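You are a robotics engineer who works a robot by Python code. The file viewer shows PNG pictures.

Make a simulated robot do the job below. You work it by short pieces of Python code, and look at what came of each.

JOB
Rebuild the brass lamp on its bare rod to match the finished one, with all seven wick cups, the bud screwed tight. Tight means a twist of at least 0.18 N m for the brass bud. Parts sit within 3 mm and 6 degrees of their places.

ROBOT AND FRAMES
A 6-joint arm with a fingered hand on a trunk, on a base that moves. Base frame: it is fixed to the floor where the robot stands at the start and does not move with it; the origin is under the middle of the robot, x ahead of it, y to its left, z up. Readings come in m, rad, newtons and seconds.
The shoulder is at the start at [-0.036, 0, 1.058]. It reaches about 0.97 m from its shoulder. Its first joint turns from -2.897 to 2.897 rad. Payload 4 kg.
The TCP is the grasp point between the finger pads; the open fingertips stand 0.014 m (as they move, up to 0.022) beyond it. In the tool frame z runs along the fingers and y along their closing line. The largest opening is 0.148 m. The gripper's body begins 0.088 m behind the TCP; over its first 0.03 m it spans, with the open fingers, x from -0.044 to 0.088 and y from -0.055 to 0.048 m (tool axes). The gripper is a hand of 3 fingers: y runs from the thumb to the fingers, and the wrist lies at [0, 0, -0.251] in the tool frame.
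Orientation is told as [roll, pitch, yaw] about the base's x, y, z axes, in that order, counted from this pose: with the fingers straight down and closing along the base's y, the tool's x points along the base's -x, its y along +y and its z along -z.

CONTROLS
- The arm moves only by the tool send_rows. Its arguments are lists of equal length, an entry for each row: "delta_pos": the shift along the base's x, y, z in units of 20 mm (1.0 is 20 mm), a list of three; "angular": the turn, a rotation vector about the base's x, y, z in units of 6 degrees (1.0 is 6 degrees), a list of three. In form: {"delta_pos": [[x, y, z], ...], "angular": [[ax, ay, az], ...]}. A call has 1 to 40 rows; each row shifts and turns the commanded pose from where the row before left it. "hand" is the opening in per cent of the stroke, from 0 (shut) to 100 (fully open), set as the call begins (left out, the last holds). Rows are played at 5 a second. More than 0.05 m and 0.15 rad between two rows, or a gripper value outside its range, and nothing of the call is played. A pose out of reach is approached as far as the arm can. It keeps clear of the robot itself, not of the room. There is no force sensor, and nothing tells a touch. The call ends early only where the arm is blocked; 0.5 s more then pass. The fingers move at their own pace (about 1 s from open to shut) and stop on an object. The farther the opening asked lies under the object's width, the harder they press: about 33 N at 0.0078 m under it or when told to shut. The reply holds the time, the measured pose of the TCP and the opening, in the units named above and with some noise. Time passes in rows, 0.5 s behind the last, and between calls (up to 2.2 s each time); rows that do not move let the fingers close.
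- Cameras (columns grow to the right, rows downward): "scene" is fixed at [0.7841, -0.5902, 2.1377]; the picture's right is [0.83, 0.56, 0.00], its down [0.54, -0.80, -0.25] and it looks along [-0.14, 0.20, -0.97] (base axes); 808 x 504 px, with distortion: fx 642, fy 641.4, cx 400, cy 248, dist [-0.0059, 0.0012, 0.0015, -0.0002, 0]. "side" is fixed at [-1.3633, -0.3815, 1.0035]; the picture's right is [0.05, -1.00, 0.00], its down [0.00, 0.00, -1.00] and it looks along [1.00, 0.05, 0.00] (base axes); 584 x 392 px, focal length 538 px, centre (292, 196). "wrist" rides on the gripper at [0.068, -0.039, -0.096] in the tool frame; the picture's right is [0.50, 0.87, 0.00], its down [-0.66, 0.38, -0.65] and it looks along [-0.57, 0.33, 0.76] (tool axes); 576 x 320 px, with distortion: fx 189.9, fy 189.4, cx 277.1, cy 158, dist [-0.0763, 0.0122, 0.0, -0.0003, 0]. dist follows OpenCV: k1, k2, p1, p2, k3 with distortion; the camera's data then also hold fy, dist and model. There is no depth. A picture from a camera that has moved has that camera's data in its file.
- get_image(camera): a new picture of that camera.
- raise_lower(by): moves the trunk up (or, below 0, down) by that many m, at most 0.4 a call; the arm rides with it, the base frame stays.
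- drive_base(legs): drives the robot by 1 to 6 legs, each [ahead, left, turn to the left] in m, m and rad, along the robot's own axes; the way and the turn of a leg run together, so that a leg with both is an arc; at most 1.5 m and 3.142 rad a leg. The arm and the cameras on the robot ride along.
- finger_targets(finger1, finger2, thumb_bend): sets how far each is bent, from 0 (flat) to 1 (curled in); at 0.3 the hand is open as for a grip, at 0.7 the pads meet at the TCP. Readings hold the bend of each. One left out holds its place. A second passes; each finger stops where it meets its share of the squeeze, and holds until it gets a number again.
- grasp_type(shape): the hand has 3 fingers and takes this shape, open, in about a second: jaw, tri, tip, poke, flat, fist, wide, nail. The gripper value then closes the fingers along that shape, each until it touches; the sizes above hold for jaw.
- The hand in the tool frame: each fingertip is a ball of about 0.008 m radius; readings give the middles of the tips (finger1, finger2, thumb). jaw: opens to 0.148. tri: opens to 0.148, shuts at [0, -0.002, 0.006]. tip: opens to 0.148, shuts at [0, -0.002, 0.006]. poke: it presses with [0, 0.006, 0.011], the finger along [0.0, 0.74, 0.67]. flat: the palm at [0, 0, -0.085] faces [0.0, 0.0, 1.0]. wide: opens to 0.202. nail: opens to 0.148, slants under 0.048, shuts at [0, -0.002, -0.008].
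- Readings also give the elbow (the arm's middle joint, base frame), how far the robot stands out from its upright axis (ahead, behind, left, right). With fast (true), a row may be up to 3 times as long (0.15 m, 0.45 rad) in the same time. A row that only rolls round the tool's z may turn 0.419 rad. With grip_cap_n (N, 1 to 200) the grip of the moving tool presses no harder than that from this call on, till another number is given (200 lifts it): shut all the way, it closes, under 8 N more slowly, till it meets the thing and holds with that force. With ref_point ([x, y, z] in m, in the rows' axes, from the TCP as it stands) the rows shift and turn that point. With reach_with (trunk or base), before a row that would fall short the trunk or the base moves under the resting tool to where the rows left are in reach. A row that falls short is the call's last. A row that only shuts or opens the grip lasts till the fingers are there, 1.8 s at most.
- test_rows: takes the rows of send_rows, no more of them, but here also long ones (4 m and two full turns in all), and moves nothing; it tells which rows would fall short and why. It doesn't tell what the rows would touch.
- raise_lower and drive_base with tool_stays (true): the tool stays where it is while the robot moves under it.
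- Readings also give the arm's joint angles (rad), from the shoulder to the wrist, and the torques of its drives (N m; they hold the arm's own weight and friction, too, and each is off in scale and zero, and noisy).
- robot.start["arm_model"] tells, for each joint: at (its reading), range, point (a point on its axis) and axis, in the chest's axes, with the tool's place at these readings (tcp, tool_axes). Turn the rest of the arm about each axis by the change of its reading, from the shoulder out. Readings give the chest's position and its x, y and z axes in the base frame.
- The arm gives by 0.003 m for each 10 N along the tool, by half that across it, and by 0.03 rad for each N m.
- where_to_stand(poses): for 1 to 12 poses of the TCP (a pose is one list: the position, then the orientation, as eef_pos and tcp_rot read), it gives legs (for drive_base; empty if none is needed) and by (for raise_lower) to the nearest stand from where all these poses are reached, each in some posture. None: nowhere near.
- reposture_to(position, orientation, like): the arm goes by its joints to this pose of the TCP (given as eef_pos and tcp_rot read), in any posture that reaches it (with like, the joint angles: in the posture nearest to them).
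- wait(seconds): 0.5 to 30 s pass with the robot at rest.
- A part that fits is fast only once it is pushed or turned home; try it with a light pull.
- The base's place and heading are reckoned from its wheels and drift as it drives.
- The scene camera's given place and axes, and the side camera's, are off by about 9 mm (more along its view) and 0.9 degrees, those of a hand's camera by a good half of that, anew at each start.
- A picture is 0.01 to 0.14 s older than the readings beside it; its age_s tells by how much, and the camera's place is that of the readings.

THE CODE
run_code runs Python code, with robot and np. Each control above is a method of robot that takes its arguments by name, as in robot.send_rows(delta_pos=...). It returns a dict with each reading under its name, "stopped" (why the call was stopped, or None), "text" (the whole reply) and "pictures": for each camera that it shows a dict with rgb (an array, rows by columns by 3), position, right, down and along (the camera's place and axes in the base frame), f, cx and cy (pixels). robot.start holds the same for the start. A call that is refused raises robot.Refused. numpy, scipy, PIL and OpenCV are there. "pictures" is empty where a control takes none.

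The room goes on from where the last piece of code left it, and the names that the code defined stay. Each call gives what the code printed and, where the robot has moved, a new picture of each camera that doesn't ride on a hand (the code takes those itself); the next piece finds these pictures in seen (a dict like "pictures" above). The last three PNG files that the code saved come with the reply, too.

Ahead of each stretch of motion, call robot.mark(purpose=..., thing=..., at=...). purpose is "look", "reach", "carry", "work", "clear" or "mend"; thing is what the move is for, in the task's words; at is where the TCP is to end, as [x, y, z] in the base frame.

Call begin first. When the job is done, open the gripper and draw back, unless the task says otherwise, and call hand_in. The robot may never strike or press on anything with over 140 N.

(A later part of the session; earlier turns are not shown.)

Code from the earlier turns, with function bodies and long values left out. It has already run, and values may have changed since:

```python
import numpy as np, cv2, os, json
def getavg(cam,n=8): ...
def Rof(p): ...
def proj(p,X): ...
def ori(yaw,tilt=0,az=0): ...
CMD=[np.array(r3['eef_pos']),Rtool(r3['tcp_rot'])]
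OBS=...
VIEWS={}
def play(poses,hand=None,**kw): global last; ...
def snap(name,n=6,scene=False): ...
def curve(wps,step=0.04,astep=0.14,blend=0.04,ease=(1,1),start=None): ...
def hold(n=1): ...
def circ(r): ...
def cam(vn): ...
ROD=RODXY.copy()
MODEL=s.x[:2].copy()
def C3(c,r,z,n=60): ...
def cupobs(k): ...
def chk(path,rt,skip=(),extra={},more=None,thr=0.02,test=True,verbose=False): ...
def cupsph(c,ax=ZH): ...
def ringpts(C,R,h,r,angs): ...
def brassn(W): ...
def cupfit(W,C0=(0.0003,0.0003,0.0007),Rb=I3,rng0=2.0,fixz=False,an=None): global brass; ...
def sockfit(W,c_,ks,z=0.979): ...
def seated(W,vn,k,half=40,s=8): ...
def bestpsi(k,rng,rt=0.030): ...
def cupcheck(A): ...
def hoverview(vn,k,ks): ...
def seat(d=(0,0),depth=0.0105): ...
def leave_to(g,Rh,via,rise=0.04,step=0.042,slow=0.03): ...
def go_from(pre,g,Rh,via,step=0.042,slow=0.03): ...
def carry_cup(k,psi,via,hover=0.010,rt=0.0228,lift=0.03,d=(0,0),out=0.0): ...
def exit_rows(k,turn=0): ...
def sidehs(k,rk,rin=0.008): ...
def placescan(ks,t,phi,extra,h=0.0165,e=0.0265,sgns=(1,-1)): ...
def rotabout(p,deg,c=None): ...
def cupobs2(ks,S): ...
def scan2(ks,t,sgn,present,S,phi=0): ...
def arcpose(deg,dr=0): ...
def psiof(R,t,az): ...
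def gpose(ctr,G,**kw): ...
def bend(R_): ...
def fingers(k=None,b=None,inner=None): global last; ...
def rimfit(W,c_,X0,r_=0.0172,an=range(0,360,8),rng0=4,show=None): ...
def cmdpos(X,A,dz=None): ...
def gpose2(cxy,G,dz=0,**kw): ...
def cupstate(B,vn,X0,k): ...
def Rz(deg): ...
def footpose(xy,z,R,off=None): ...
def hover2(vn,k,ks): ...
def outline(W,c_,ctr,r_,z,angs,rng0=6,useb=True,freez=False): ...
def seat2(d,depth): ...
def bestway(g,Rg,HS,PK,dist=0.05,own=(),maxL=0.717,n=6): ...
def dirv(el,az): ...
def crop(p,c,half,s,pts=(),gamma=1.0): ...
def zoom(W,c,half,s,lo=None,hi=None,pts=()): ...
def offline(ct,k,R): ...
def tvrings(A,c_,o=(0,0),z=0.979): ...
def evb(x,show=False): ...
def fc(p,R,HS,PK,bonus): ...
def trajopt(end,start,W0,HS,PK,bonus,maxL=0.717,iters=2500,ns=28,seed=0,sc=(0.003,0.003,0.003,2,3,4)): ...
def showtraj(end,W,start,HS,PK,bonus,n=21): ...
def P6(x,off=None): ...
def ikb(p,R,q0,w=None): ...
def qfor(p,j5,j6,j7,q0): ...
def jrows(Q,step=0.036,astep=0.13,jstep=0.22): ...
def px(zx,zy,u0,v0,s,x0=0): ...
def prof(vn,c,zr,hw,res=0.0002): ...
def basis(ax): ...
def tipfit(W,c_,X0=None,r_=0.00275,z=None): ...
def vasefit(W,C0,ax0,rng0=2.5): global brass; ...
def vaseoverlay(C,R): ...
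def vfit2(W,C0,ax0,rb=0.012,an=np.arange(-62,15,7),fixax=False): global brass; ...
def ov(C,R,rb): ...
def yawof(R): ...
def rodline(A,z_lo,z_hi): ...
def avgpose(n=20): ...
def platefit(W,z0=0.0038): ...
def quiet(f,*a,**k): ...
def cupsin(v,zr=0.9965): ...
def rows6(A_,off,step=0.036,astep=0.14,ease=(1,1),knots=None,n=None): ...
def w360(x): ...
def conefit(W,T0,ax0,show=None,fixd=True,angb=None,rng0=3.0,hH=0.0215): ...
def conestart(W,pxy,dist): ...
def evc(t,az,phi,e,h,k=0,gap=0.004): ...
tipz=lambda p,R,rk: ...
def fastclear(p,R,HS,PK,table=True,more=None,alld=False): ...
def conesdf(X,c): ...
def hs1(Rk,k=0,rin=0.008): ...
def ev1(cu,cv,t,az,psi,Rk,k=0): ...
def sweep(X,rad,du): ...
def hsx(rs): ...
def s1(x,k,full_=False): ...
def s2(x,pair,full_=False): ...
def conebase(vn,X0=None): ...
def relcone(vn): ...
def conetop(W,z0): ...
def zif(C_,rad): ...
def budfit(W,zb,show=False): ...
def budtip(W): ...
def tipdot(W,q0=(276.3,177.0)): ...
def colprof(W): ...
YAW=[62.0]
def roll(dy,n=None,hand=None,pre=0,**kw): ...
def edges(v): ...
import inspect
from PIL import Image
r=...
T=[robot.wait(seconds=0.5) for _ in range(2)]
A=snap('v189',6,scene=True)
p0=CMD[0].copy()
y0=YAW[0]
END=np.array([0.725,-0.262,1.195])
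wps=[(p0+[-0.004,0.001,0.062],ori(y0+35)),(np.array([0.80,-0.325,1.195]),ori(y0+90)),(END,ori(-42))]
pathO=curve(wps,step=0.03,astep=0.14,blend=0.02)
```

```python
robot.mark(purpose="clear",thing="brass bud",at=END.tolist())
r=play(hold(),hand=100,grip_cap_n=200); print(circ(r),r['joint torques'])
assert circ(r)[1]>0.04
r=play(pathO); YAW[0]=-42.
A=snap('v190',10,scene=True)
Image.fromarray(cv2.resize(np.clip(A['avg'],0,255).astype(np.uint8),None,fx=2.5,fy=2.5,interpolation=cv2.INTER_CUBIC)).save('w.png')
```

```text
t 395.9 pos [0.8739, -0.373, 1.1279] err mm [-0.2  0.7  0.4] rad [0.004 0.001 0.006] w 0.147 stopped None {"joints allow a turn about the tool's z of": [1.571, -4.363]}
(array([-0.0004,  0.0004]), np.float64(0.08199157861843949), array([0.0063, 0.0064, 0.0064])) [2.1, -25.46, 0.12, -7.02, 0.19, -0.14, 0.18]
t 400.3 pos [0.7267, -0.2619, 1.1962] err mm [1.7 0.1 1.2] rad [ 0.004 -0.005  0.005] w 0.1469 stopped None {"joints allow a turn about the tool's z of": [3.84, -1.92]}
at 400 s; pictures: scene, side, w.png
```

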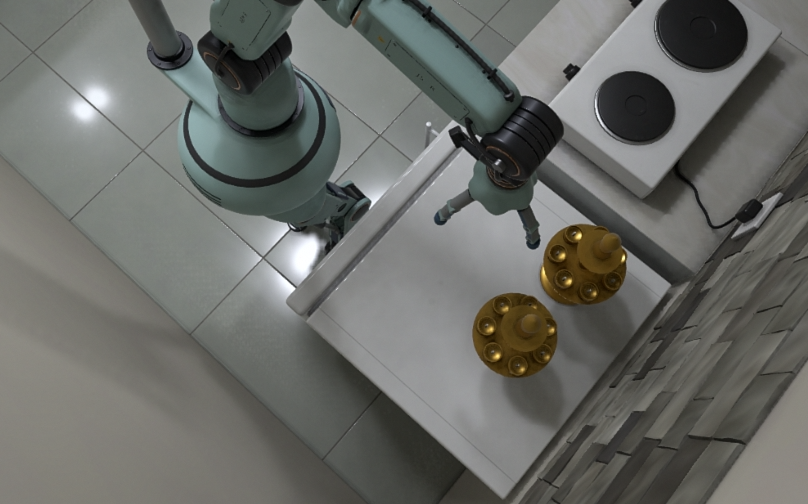

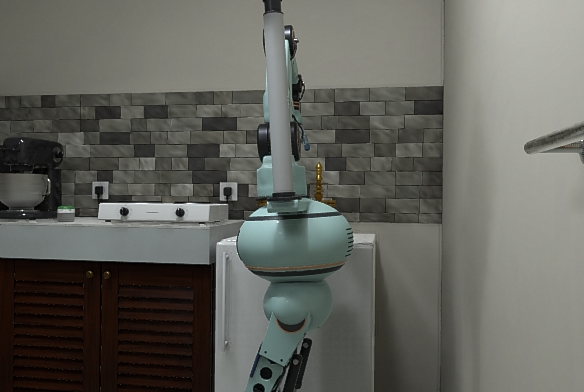

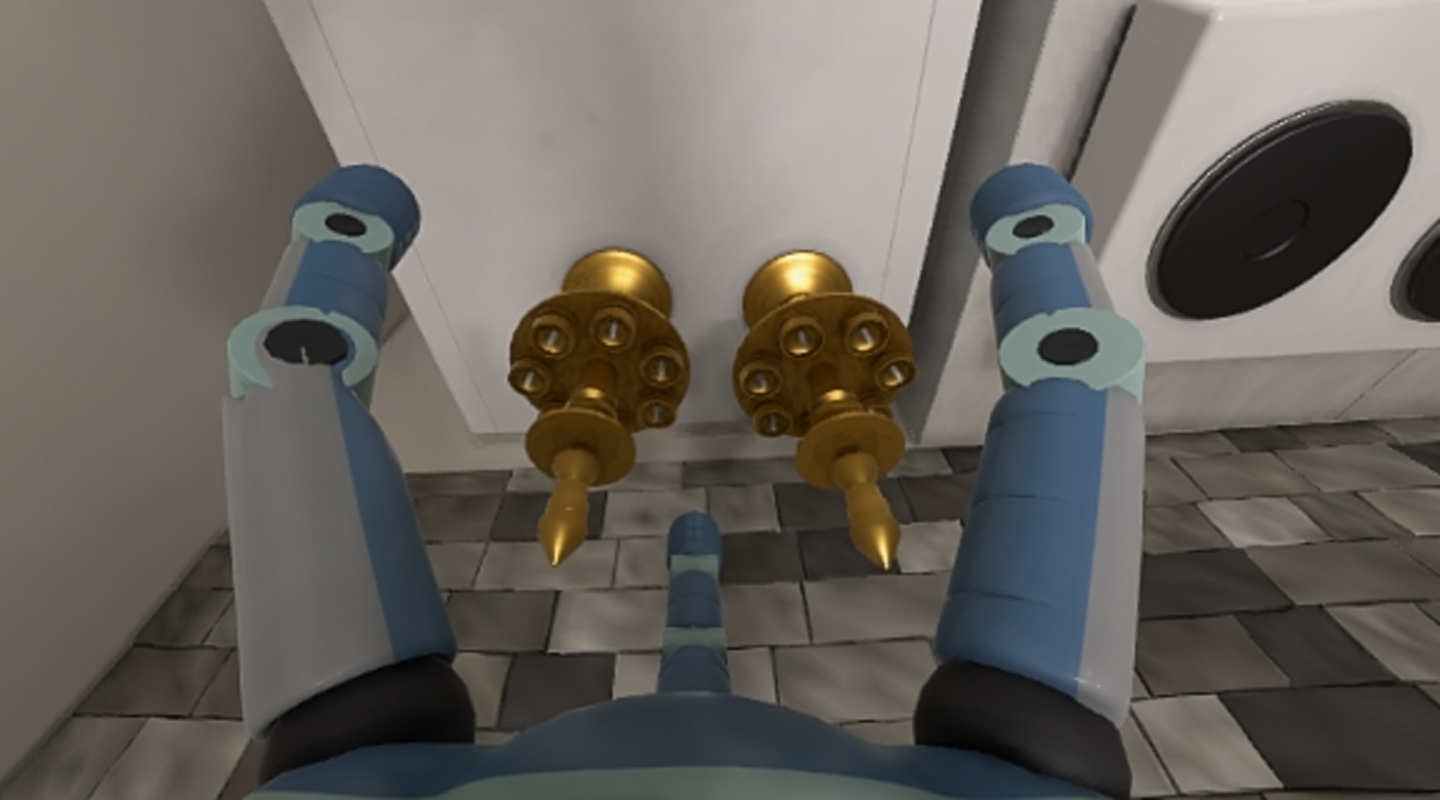

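```python
A=snap('v191',24,scene=True)
def tobyte(a,g=1.0): return np.clip(np.asarray(a,np.float32)*g,0,255).astype(np.uint8)
pa=prof('v191',ROD,(0.84,1.175),0.09,0.0004); pb=prof('v191',MODEL,(0.84,1.175),0.09,0.0004)
print(type(pa), getattr(pa,'shape',None))
if isinstance(pa,tuple): pa,pb=pa[0],pb[0]
Image.fromarray(np.hstack([tobyte(pa,1.3),tobyte(pb,1.3)])).save('cmp.png')
pa=prof('v191',ROD,(1.0,1.17),0.045,0.0002); pb=prof('v191',MODEL,(1.0,1.17),0.045,0.0002)
if isinstance(pa,tuple): pa,pb=pa[0],pb[0]
Image.fromarray(np.hstack([tobyte(pa,1.4),tobyte(pb,1.4)])).save('cmp2.png')
S=A['scene']['avg']
Image.fromarray(cv2.resize(tobyte(S[205:395,455:645],1.5),None,fx=5,fy=5,interpolation=cv2.INTER_CUBIC)).save('sc.png')
```

```text
<class 'numpy.ndarray'> (838, 450, 3)
at 400 s; pictures: cmp.png, cmp2.png, sc.png
```

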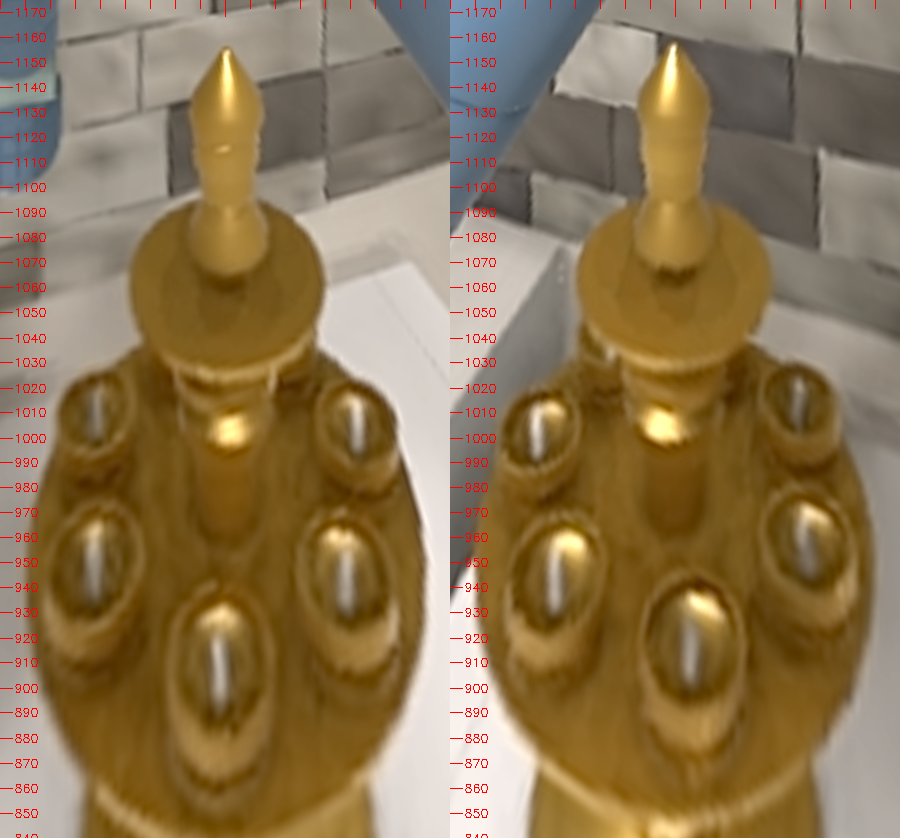

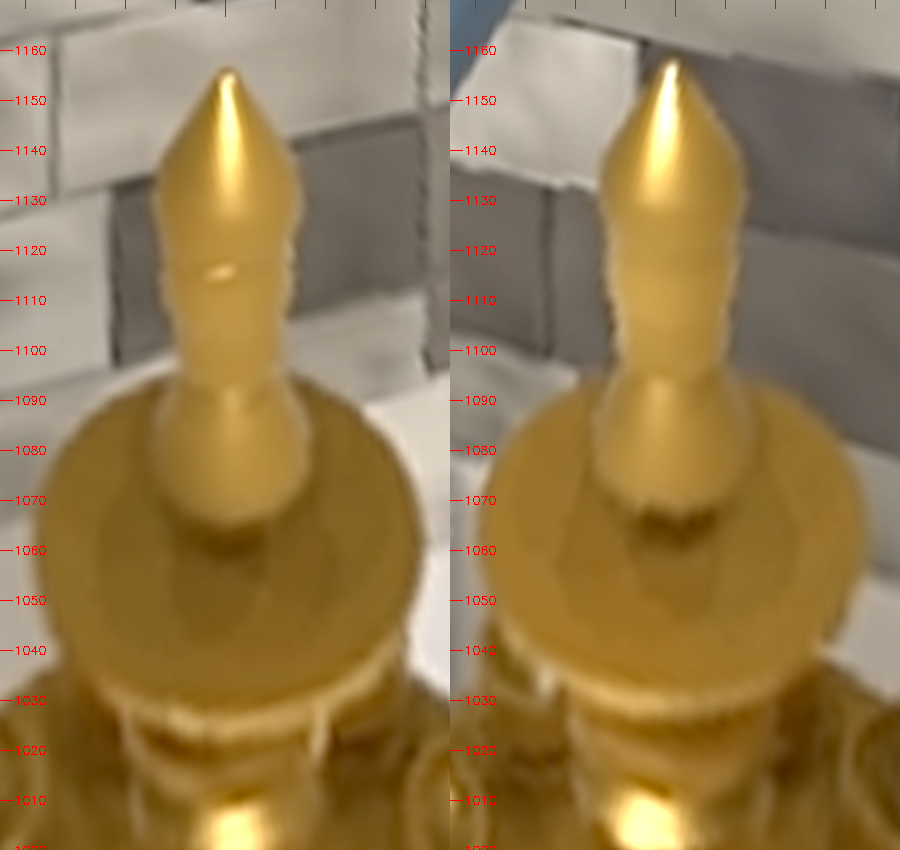

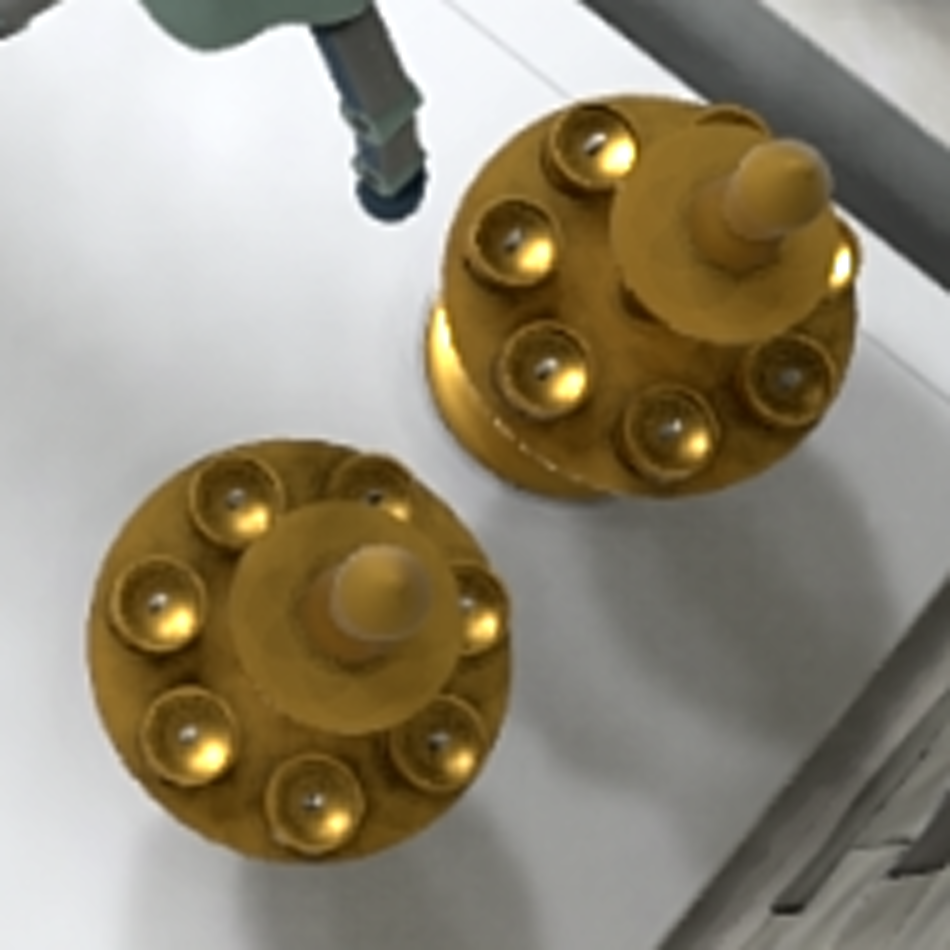

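```python
W=dict(cam('v191')); W['avg']=VIEWS['v191']['avg']
def sil(c,zs):
    c=np.array(c[:2]); d=c-np.array(W['position'])[:2]; d/=np.linalg.norm(d); n=np.array([d[1],-d[0]])
    g=W['avg'].astype(np.float32); y=(g[...,0]-g[...,2])/(g.sum(2)+20)
    out=[]
    us=np.arange(-0.022,0.022,0.0001)
    for z in zs:
        X=np.c_[c[0]+us*n[0],c[1]+us*n[1],np.full(len(us),z)]; q=proj(W,X).astype(np.float32)
        v=cv2.remap(y,q[None,:,0],q[None,:,1],cv2.INTER_CUBIC)[0]
        hi=np.median(v[np.abs(us)<0.007]); l0=np.median(v[:30]); r0=np.median(v[-30:])
        il=np.where(v>(hi+l0)/2)[0][0]; ir=np.where(v>(hi+r0)/2)[0][-1]
        out.append(((us[ir]-us[il])*1e3,(us[ir]+us[il])*500))
    return np.array(out)
zs=np.arange(1.098,1.152,0.002)
a=sil(ROD,zs); b=sil(MODEL,zs+0.0016)
for z,x,y_ in zip(zs,a,b): print(round(z*1e3),np.round(x,1),np.round(y_,1))
g=VIEWS['v191']['avg']
im=np.hstack([g[170:235,205:250],g[170:235,322:367][:,::-1]])
Image.fromarray(cv2.resize(tobyte(im,1.4)[::-1],None,fx=12,fy=12,interpolation=cv2.INTER_CUBIC)).save('cmp.png')
sd=getavg('side',16)['avg']; s0=robot.start['pictures']['side']['rgb']
Image.fromarray(np.hstack([cv2.resize(tobyte(x[150:250,255:345],1.8),None,fx=7,fy=7,interpolation=cv2.INTER_CUBIC) for x in (s0,sd)])).save('sd.png')
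```

```text
1098 [19.3  1.1] [20.5 -0.5]
1100 [19.8  0.9] [19.9 -0.4]
1102 [20.4  0.7] [20.2 -0.2]
1104 [20.4  0.7] [22.4 -1.2]
1106 [20.8  0.6] [21.6 -0.1]
1108 [22.2  0.5] [24.6 -1.1]
1110 [22.8  0.2] [23.3 -0.5]
1112 [23.5 -0.1] [24.  -0.6]
1114 [23.9  0. ] [23.6 -0.5]
1116 [24.4 -0.1] [23.8 -0.4]
1118 [24. -0.] [24.  -0.4]
1120 [23.9 -0.1] [23.7 -0.5]
1122 [24.6  0.1] [24.5 -0.5]
1124 [26.   0.2] [26.1 -0.7]
1126 [26.9  0.1] [26.8 -0.5]
1128 [27.6  0.2] [27.8 -0.5]
1130 [27.6  0.3] [28.1 -0.5]
1132 [27.7  0.3] [28.6 -0.3]
1134 [28.1  0. ] [27.7 -0.5]
1136 [26.5  0.2] [26.6 -0.5]
1138 [24.4  0.1] [24.8 -0.6]
1140 [22.1  0.1] [22.6 -0.7]
1142 [19.7  0.2] [20.4 -0.7]
1144 [17.5  0.3] [18.5 -0.5]
1146 [15.3  0.4] [16.6 -0.5]
1148 [13.1  0.3] [15.1 -0.2]
1150 [11.3  0.4] [14.1 -0.3]
at 400 s; pictures: cmp.png, sd.png
```

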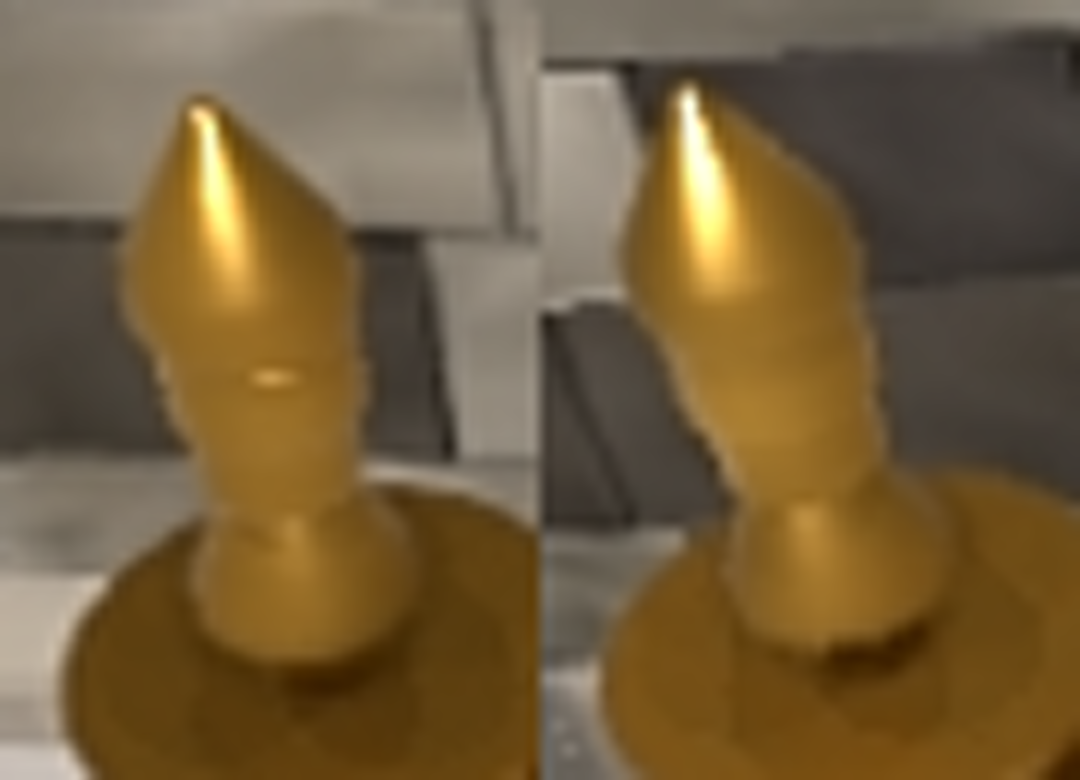

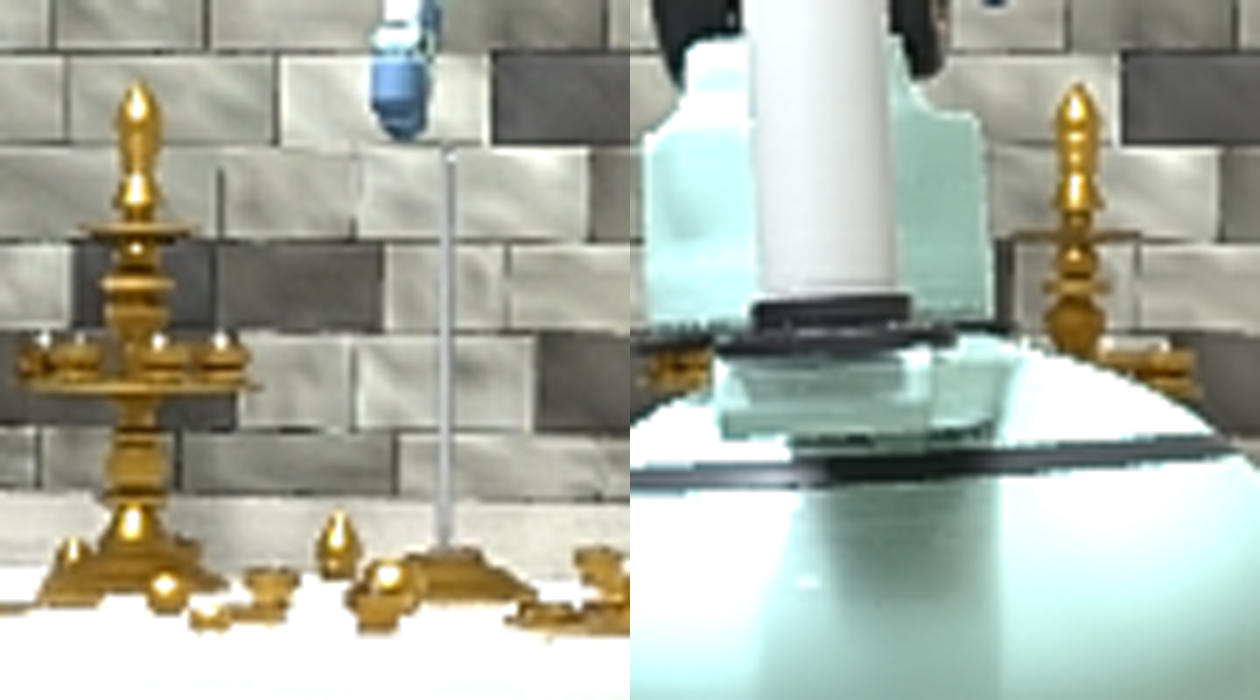

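```python
c=[]
for v in VIEWS:
    try:
        W_=cam(v); P=np.array(W_['position']); X=np.r_[MODEL[:2],1.11]; d=np.linalg.norm(X-P); q=proj(W_,X)[0]
        z=((X-P)@Rof(W_).T)[2]
        if z>0.05 and 15<q[0]<560 and 15<q[1]<305:
            c.append((round(z,3),v,round(d,3),round(np.degrees(np.arcsin((P[2]-1.11)/d))),np.round(q)))
    except Exception as e: pass
c.sort(key=lambda t:t[0]); print(*c[:25],sep='\n')
ims=[tobyte(prof(t[1],MODEL,(1.075,1.165),0.025,0.0002),1.4) for t in c[:12]]
Image.fromarray(np.vstack([np.hstack(ims[:6]),np.hstack(ims[6:])])).save('cmp.png')
```

```text
(np.float64(0.166), 'v181', np.float64(0.249), 28, array([473., 173.]))
(np.float64(0.175), 'v183', np.float64(0.253), 28, array([ 94., 181.]))
(np.float64(0.218), 'v1', np.float64(0.272), 5, array([150., 207.]))
(np.float64(0.218), 'v158', np.float64(0.271), 16, array([346., 275.]))
(np.float64(0.218), 'v159', np.float64(0.271), 16, array([346., 274.]))
(np.float64(0.228), 'v178', np.float64(0.277), 25, array([171., 227.]))
(np.float64(0.228), 'v184', np.float64(0.276), 25, array([172., 226.]))
(np.float64(0.228), 'v186', np.float64(0.277), 25, array([172., 228.]))
(np.float64(0.23), 'v175', np.float64(0.278), 26, array([173., 225.]))
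(np.float64(0.23), 'v179', np.float64(0.278), 26, array([172., 225.]))
(np.float64(0.231), 'v174', np.float64(0.278), 26, array([173., 225.]))
(np.float64(0.233), 'v165', np.float64(0.279), 20, array([343., 259.]))
(np.float64(0.234), 'v166', np.float64(0.28), 20, array([344., 259.]))
(np.float64(0.24), 'v164', np.float64(0.282), 22, array([341., 251.]))
(np.float64(0.243), 'v157', np.float64(0.283), 22, array([339., 249.]))
(np.float64(0.246), 'v2', np.float64(0.266), -26, array([354., 160.]))
(np.float64(0.252), 'v163', np.float64(0.289), 24, array([339., 241.]))
(np.float64(0.254), 'v156', np.float64(0.287), 25, array([335., 237.]))
(np.float64(0.257), 'v187', np.float64(0.288), 24, array([242., 245.]))
(np.float64(0.26), 'v171', np.float64(0.29), 25, array([242., 243.]))
(np.float64(0.26), 'v172', np.float64(0.29), 25, array([242., 243.]))
(np.float64(0.26), 'v180', np.float64(0.29), 24, array([242., 244.]))
(np.float64(0.26), 'v185', np.float64(0.29), 24, array([242., 244.]))
(np.float64(0.261), 'v176', np.float64(0.291), 25, array([243., 244.]))
(np.float64(0.265), 'v170', np.float64(0.294), 25, array([243., 241.]))
at 400 s; pictures: cmp.png
```

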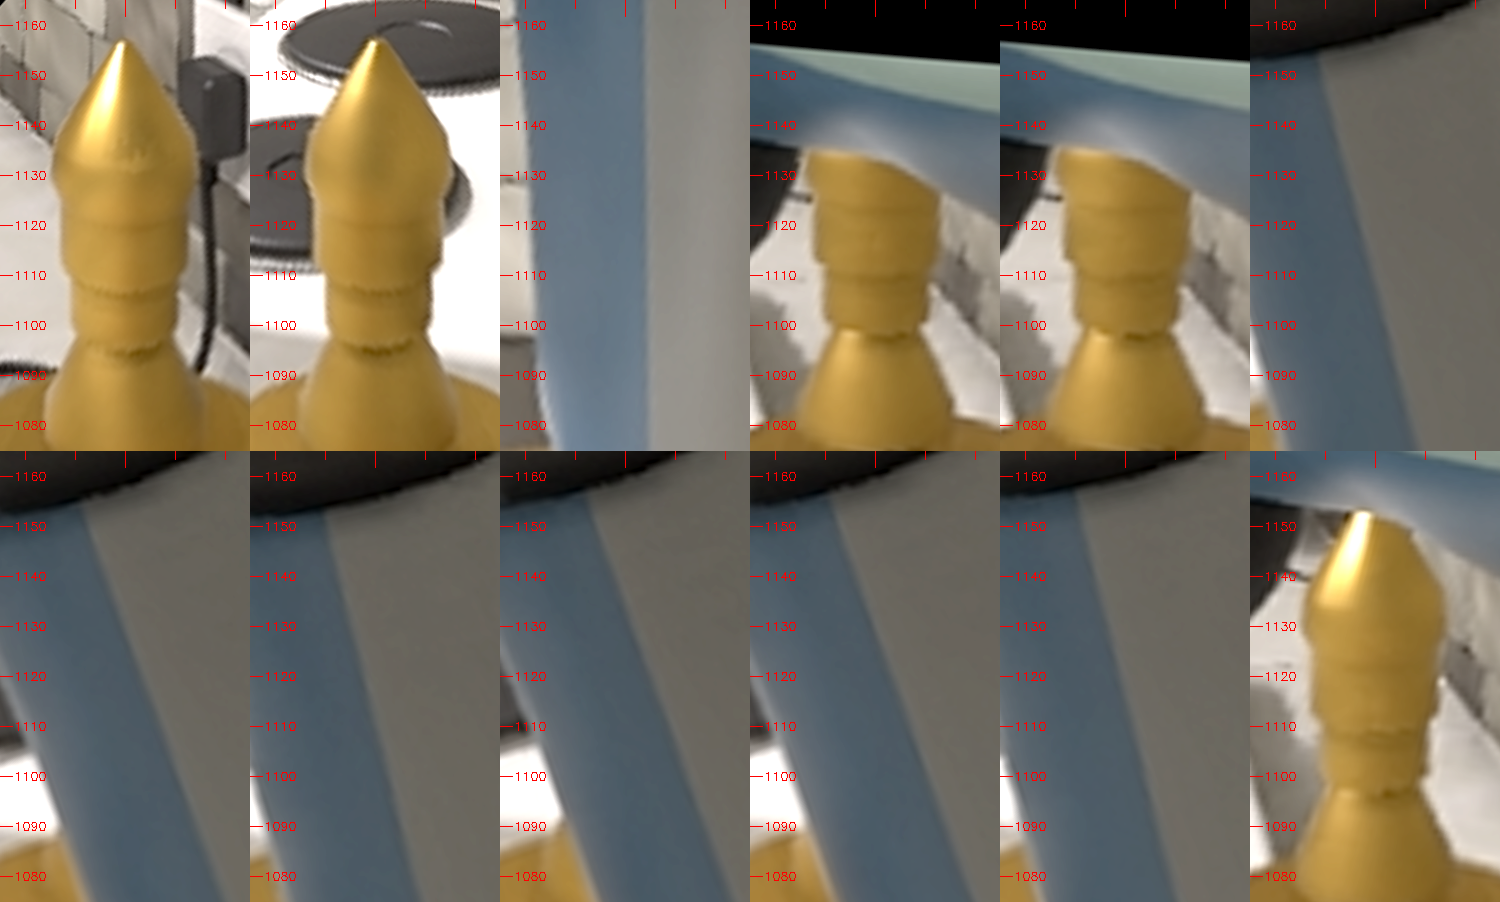

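```python
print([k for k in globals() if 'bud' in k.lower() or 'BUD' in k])
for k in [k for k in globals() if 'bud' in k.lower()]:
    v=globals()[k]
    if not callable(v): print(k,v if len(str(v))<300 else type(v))
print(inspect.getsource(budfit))
c=[]
for v in VIEWS:
    if int(''.join(ch for ch in v if ch.isdigit()) or 0)<170: continue
    W_=cam(v); P=np.array(W_['position']); X=np.r_[ROD[:2],1.11]; d=np.linalg.norm(X-P); q=proj(W_,X)[0]
    print(v,round(d,3),round(np.degrees(np.arcsin((P[2]-1.11)/d))),np.round(q),VIEWS[v]['read']['width'],np.round(VIEWS[v]['cmd'][0],4))
```

```text
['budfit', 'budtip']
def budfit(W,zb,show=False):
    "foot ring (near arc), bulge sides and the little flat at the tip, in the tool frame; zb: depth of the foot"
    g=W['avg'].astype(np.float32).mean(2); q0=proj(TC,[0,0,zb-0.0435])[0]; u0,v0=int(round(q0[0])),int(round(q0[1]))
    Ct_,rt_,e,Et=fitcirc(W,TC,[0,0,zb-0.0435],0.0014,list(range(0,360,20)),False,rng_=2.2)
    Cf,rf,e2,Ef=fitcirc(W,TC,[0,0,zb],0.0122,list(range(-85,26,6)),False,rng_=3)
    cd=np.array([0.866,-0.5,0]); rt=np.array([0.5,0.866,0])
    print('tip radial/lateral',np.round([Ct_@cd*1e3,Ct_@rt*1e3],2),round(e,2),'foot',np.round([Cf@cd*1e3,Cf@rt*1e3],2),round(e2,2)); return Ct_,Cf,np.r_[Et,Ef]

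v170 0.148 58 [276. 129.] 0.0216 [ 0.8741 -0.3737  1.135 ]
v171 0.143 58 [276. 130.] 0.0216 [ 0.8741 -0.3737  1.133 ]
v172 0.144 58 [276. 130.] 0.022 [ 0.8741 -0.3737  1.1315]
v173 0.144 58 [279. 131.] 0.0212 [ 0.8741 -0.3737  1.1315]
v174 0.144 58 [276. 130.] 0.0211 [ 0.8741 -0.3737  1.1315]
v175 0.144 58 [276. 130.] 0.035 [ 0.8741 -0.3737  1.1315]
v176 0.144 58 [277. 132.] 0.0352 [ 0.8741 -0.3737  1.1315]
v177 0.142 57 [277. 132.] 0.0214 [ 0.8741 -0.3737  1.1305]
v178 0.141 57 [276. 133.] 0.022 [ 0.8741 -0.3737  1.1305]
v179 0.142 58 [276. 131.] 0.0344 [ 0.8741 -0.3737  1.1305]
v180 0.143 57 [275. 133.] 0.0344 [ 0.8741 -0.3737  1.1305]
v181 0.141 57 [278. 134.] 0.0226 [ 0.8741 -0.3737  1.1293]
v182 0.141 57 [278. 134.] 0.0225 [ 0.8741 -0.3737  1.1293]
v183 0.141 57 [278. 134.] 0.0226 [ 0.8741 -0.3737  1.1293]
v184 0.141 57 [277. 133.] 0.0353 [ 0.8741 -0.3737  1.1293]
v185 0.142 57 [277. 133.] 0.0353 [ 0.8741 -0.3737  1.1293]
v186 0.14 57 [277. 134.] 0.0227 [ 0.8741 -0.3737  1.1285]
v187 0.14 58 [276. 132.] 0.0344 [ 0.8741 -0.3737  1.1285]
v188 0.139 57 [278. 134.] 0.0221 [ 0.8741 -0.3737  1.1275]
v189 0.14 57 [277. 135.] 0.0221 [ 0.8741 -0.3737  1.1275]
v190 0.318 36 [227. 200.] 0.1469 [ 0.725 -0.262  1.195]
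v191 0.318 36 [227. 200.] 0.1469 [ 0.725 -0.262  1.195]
at 400 s; pictures: none, as the robot has not moved
```

```python
for v in ('v172','v187','v189'):
    W_=cam(v); P=np.array(W_['position']); d=P[:2]-np.array(ROD[:2]); d/=np.linalg.norm(d)
    print(v,edges(v),[ (n,round(float(proj(W_,np.r_[np.array(ROD[:2])+d*r_,z])[0][1]),2)) for n,r_,z in [('cone foot',0.016,1.082),('collar bottom',0.0108,1.1022),('collar top',0.0108,1.1137),('foot bottom',0.0122,1.1137),('foot top',0.0122,1.126)]])
ims=[tobyte(prof(v,ROD,(1.04,1.175),0.03,0.0002),1.7) for v in ('v176','v180','v185','v187','v189')]
Image.fromarray(np.hstack(ims)).save('cmp.png')
s0=robot.start['pictures']['scene']['rgb']; S=VIEWS['v191']['scene']['avg']
Image.fromarray(np.vstack([cv2.resize(tobyte(x[0:504,250:808],1.2),None,fx=1.6,fy=1.6,interpolation=cv2.INTER_CUBIC) for x in (s0,S)])).save('sc.png')
```

```text
v172 [np.float32(111.87), np.float32(120.79), np.float32(130.01)] [('cone foot', 94.98), ('collar bottom', 112.1), ('collar top', 119.61), ('foot bottom', 117.82), ('foot top', 127.0)]
v187 [np.float32(113.76), np.float32(119.16), np.float32(128.74)] [('cone foot', 95.8), ('collar bottom', 113.42), ('collar top', 121.22), ('foot bottom', 119.4), ('foot top', 128.97)]
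v189 [np.float32(116.91), np.float32(121.14), np.float32(130.93)] [('cone foot', 99.09), ('collar bottom', 116.9), ('collar top', 124.87), ('foot bottom', 123.07), ('foot top', 132.86)]
at 400 s; pictures: cmp.png, sc.png
```

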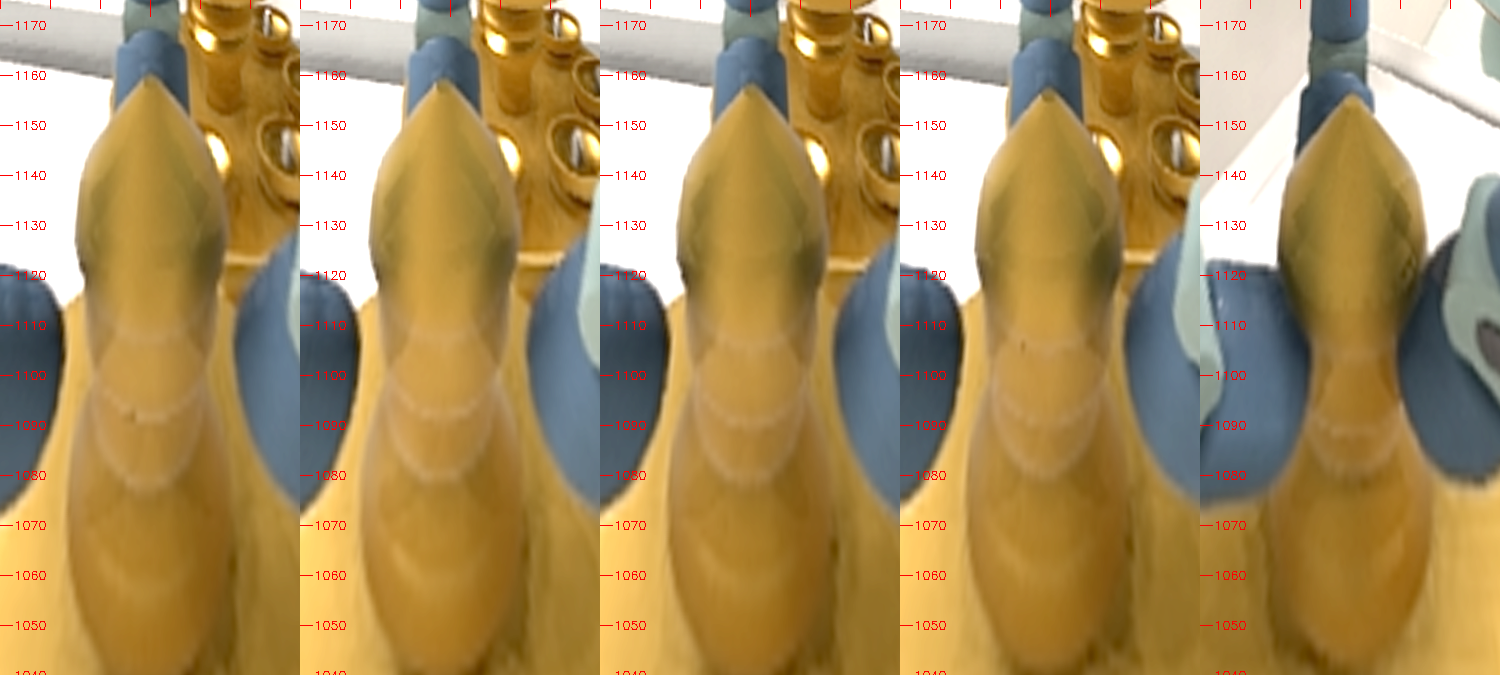

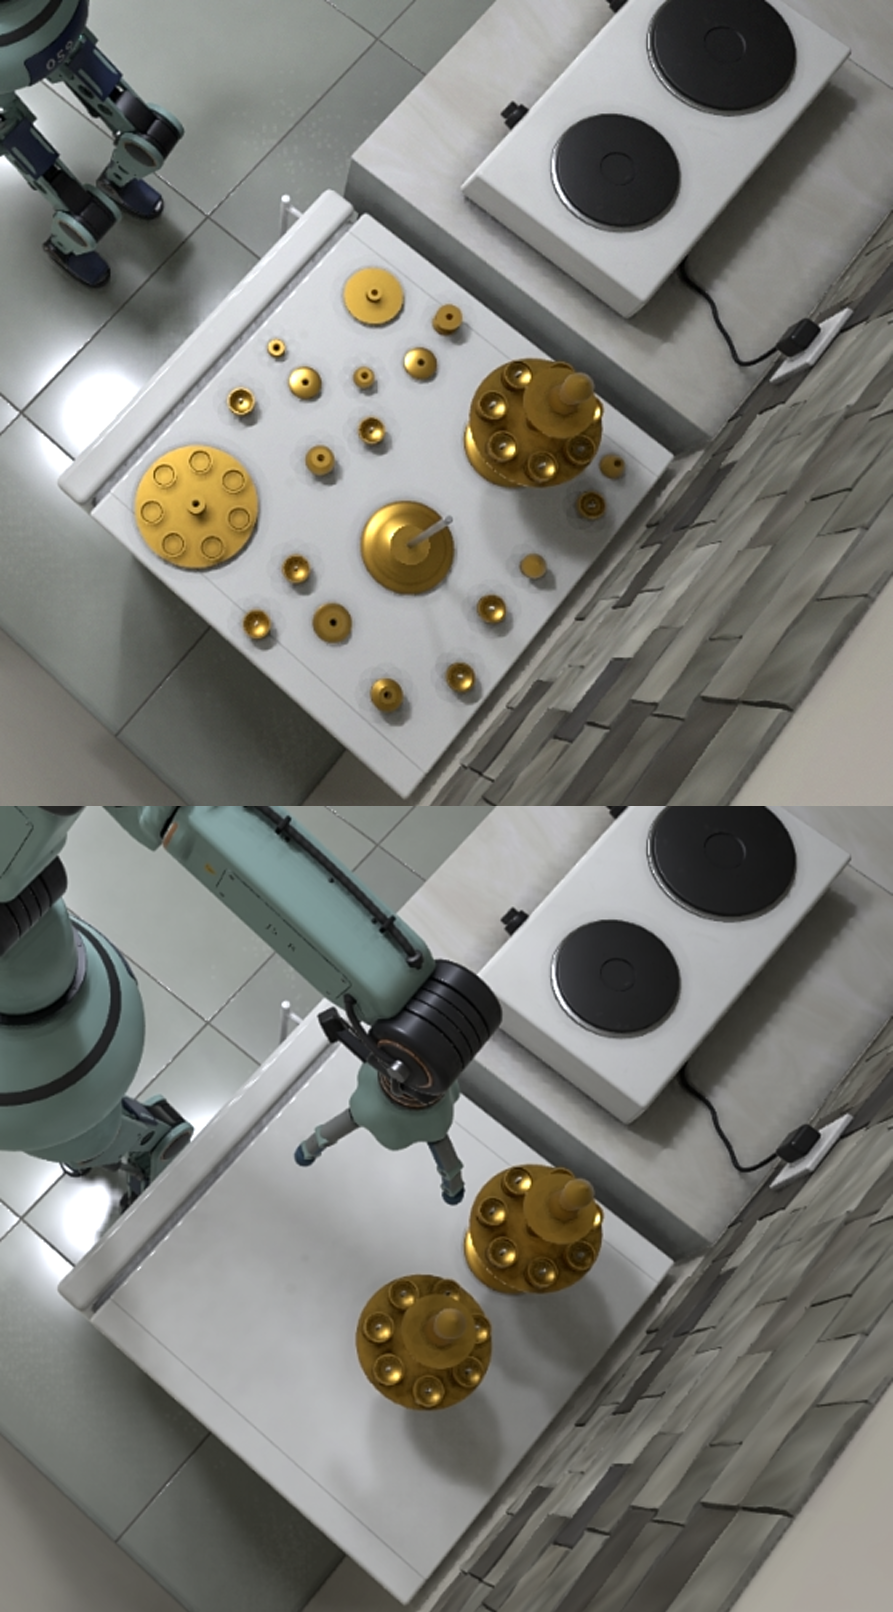

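Request:
hand_in()

```text
Handed in.
```

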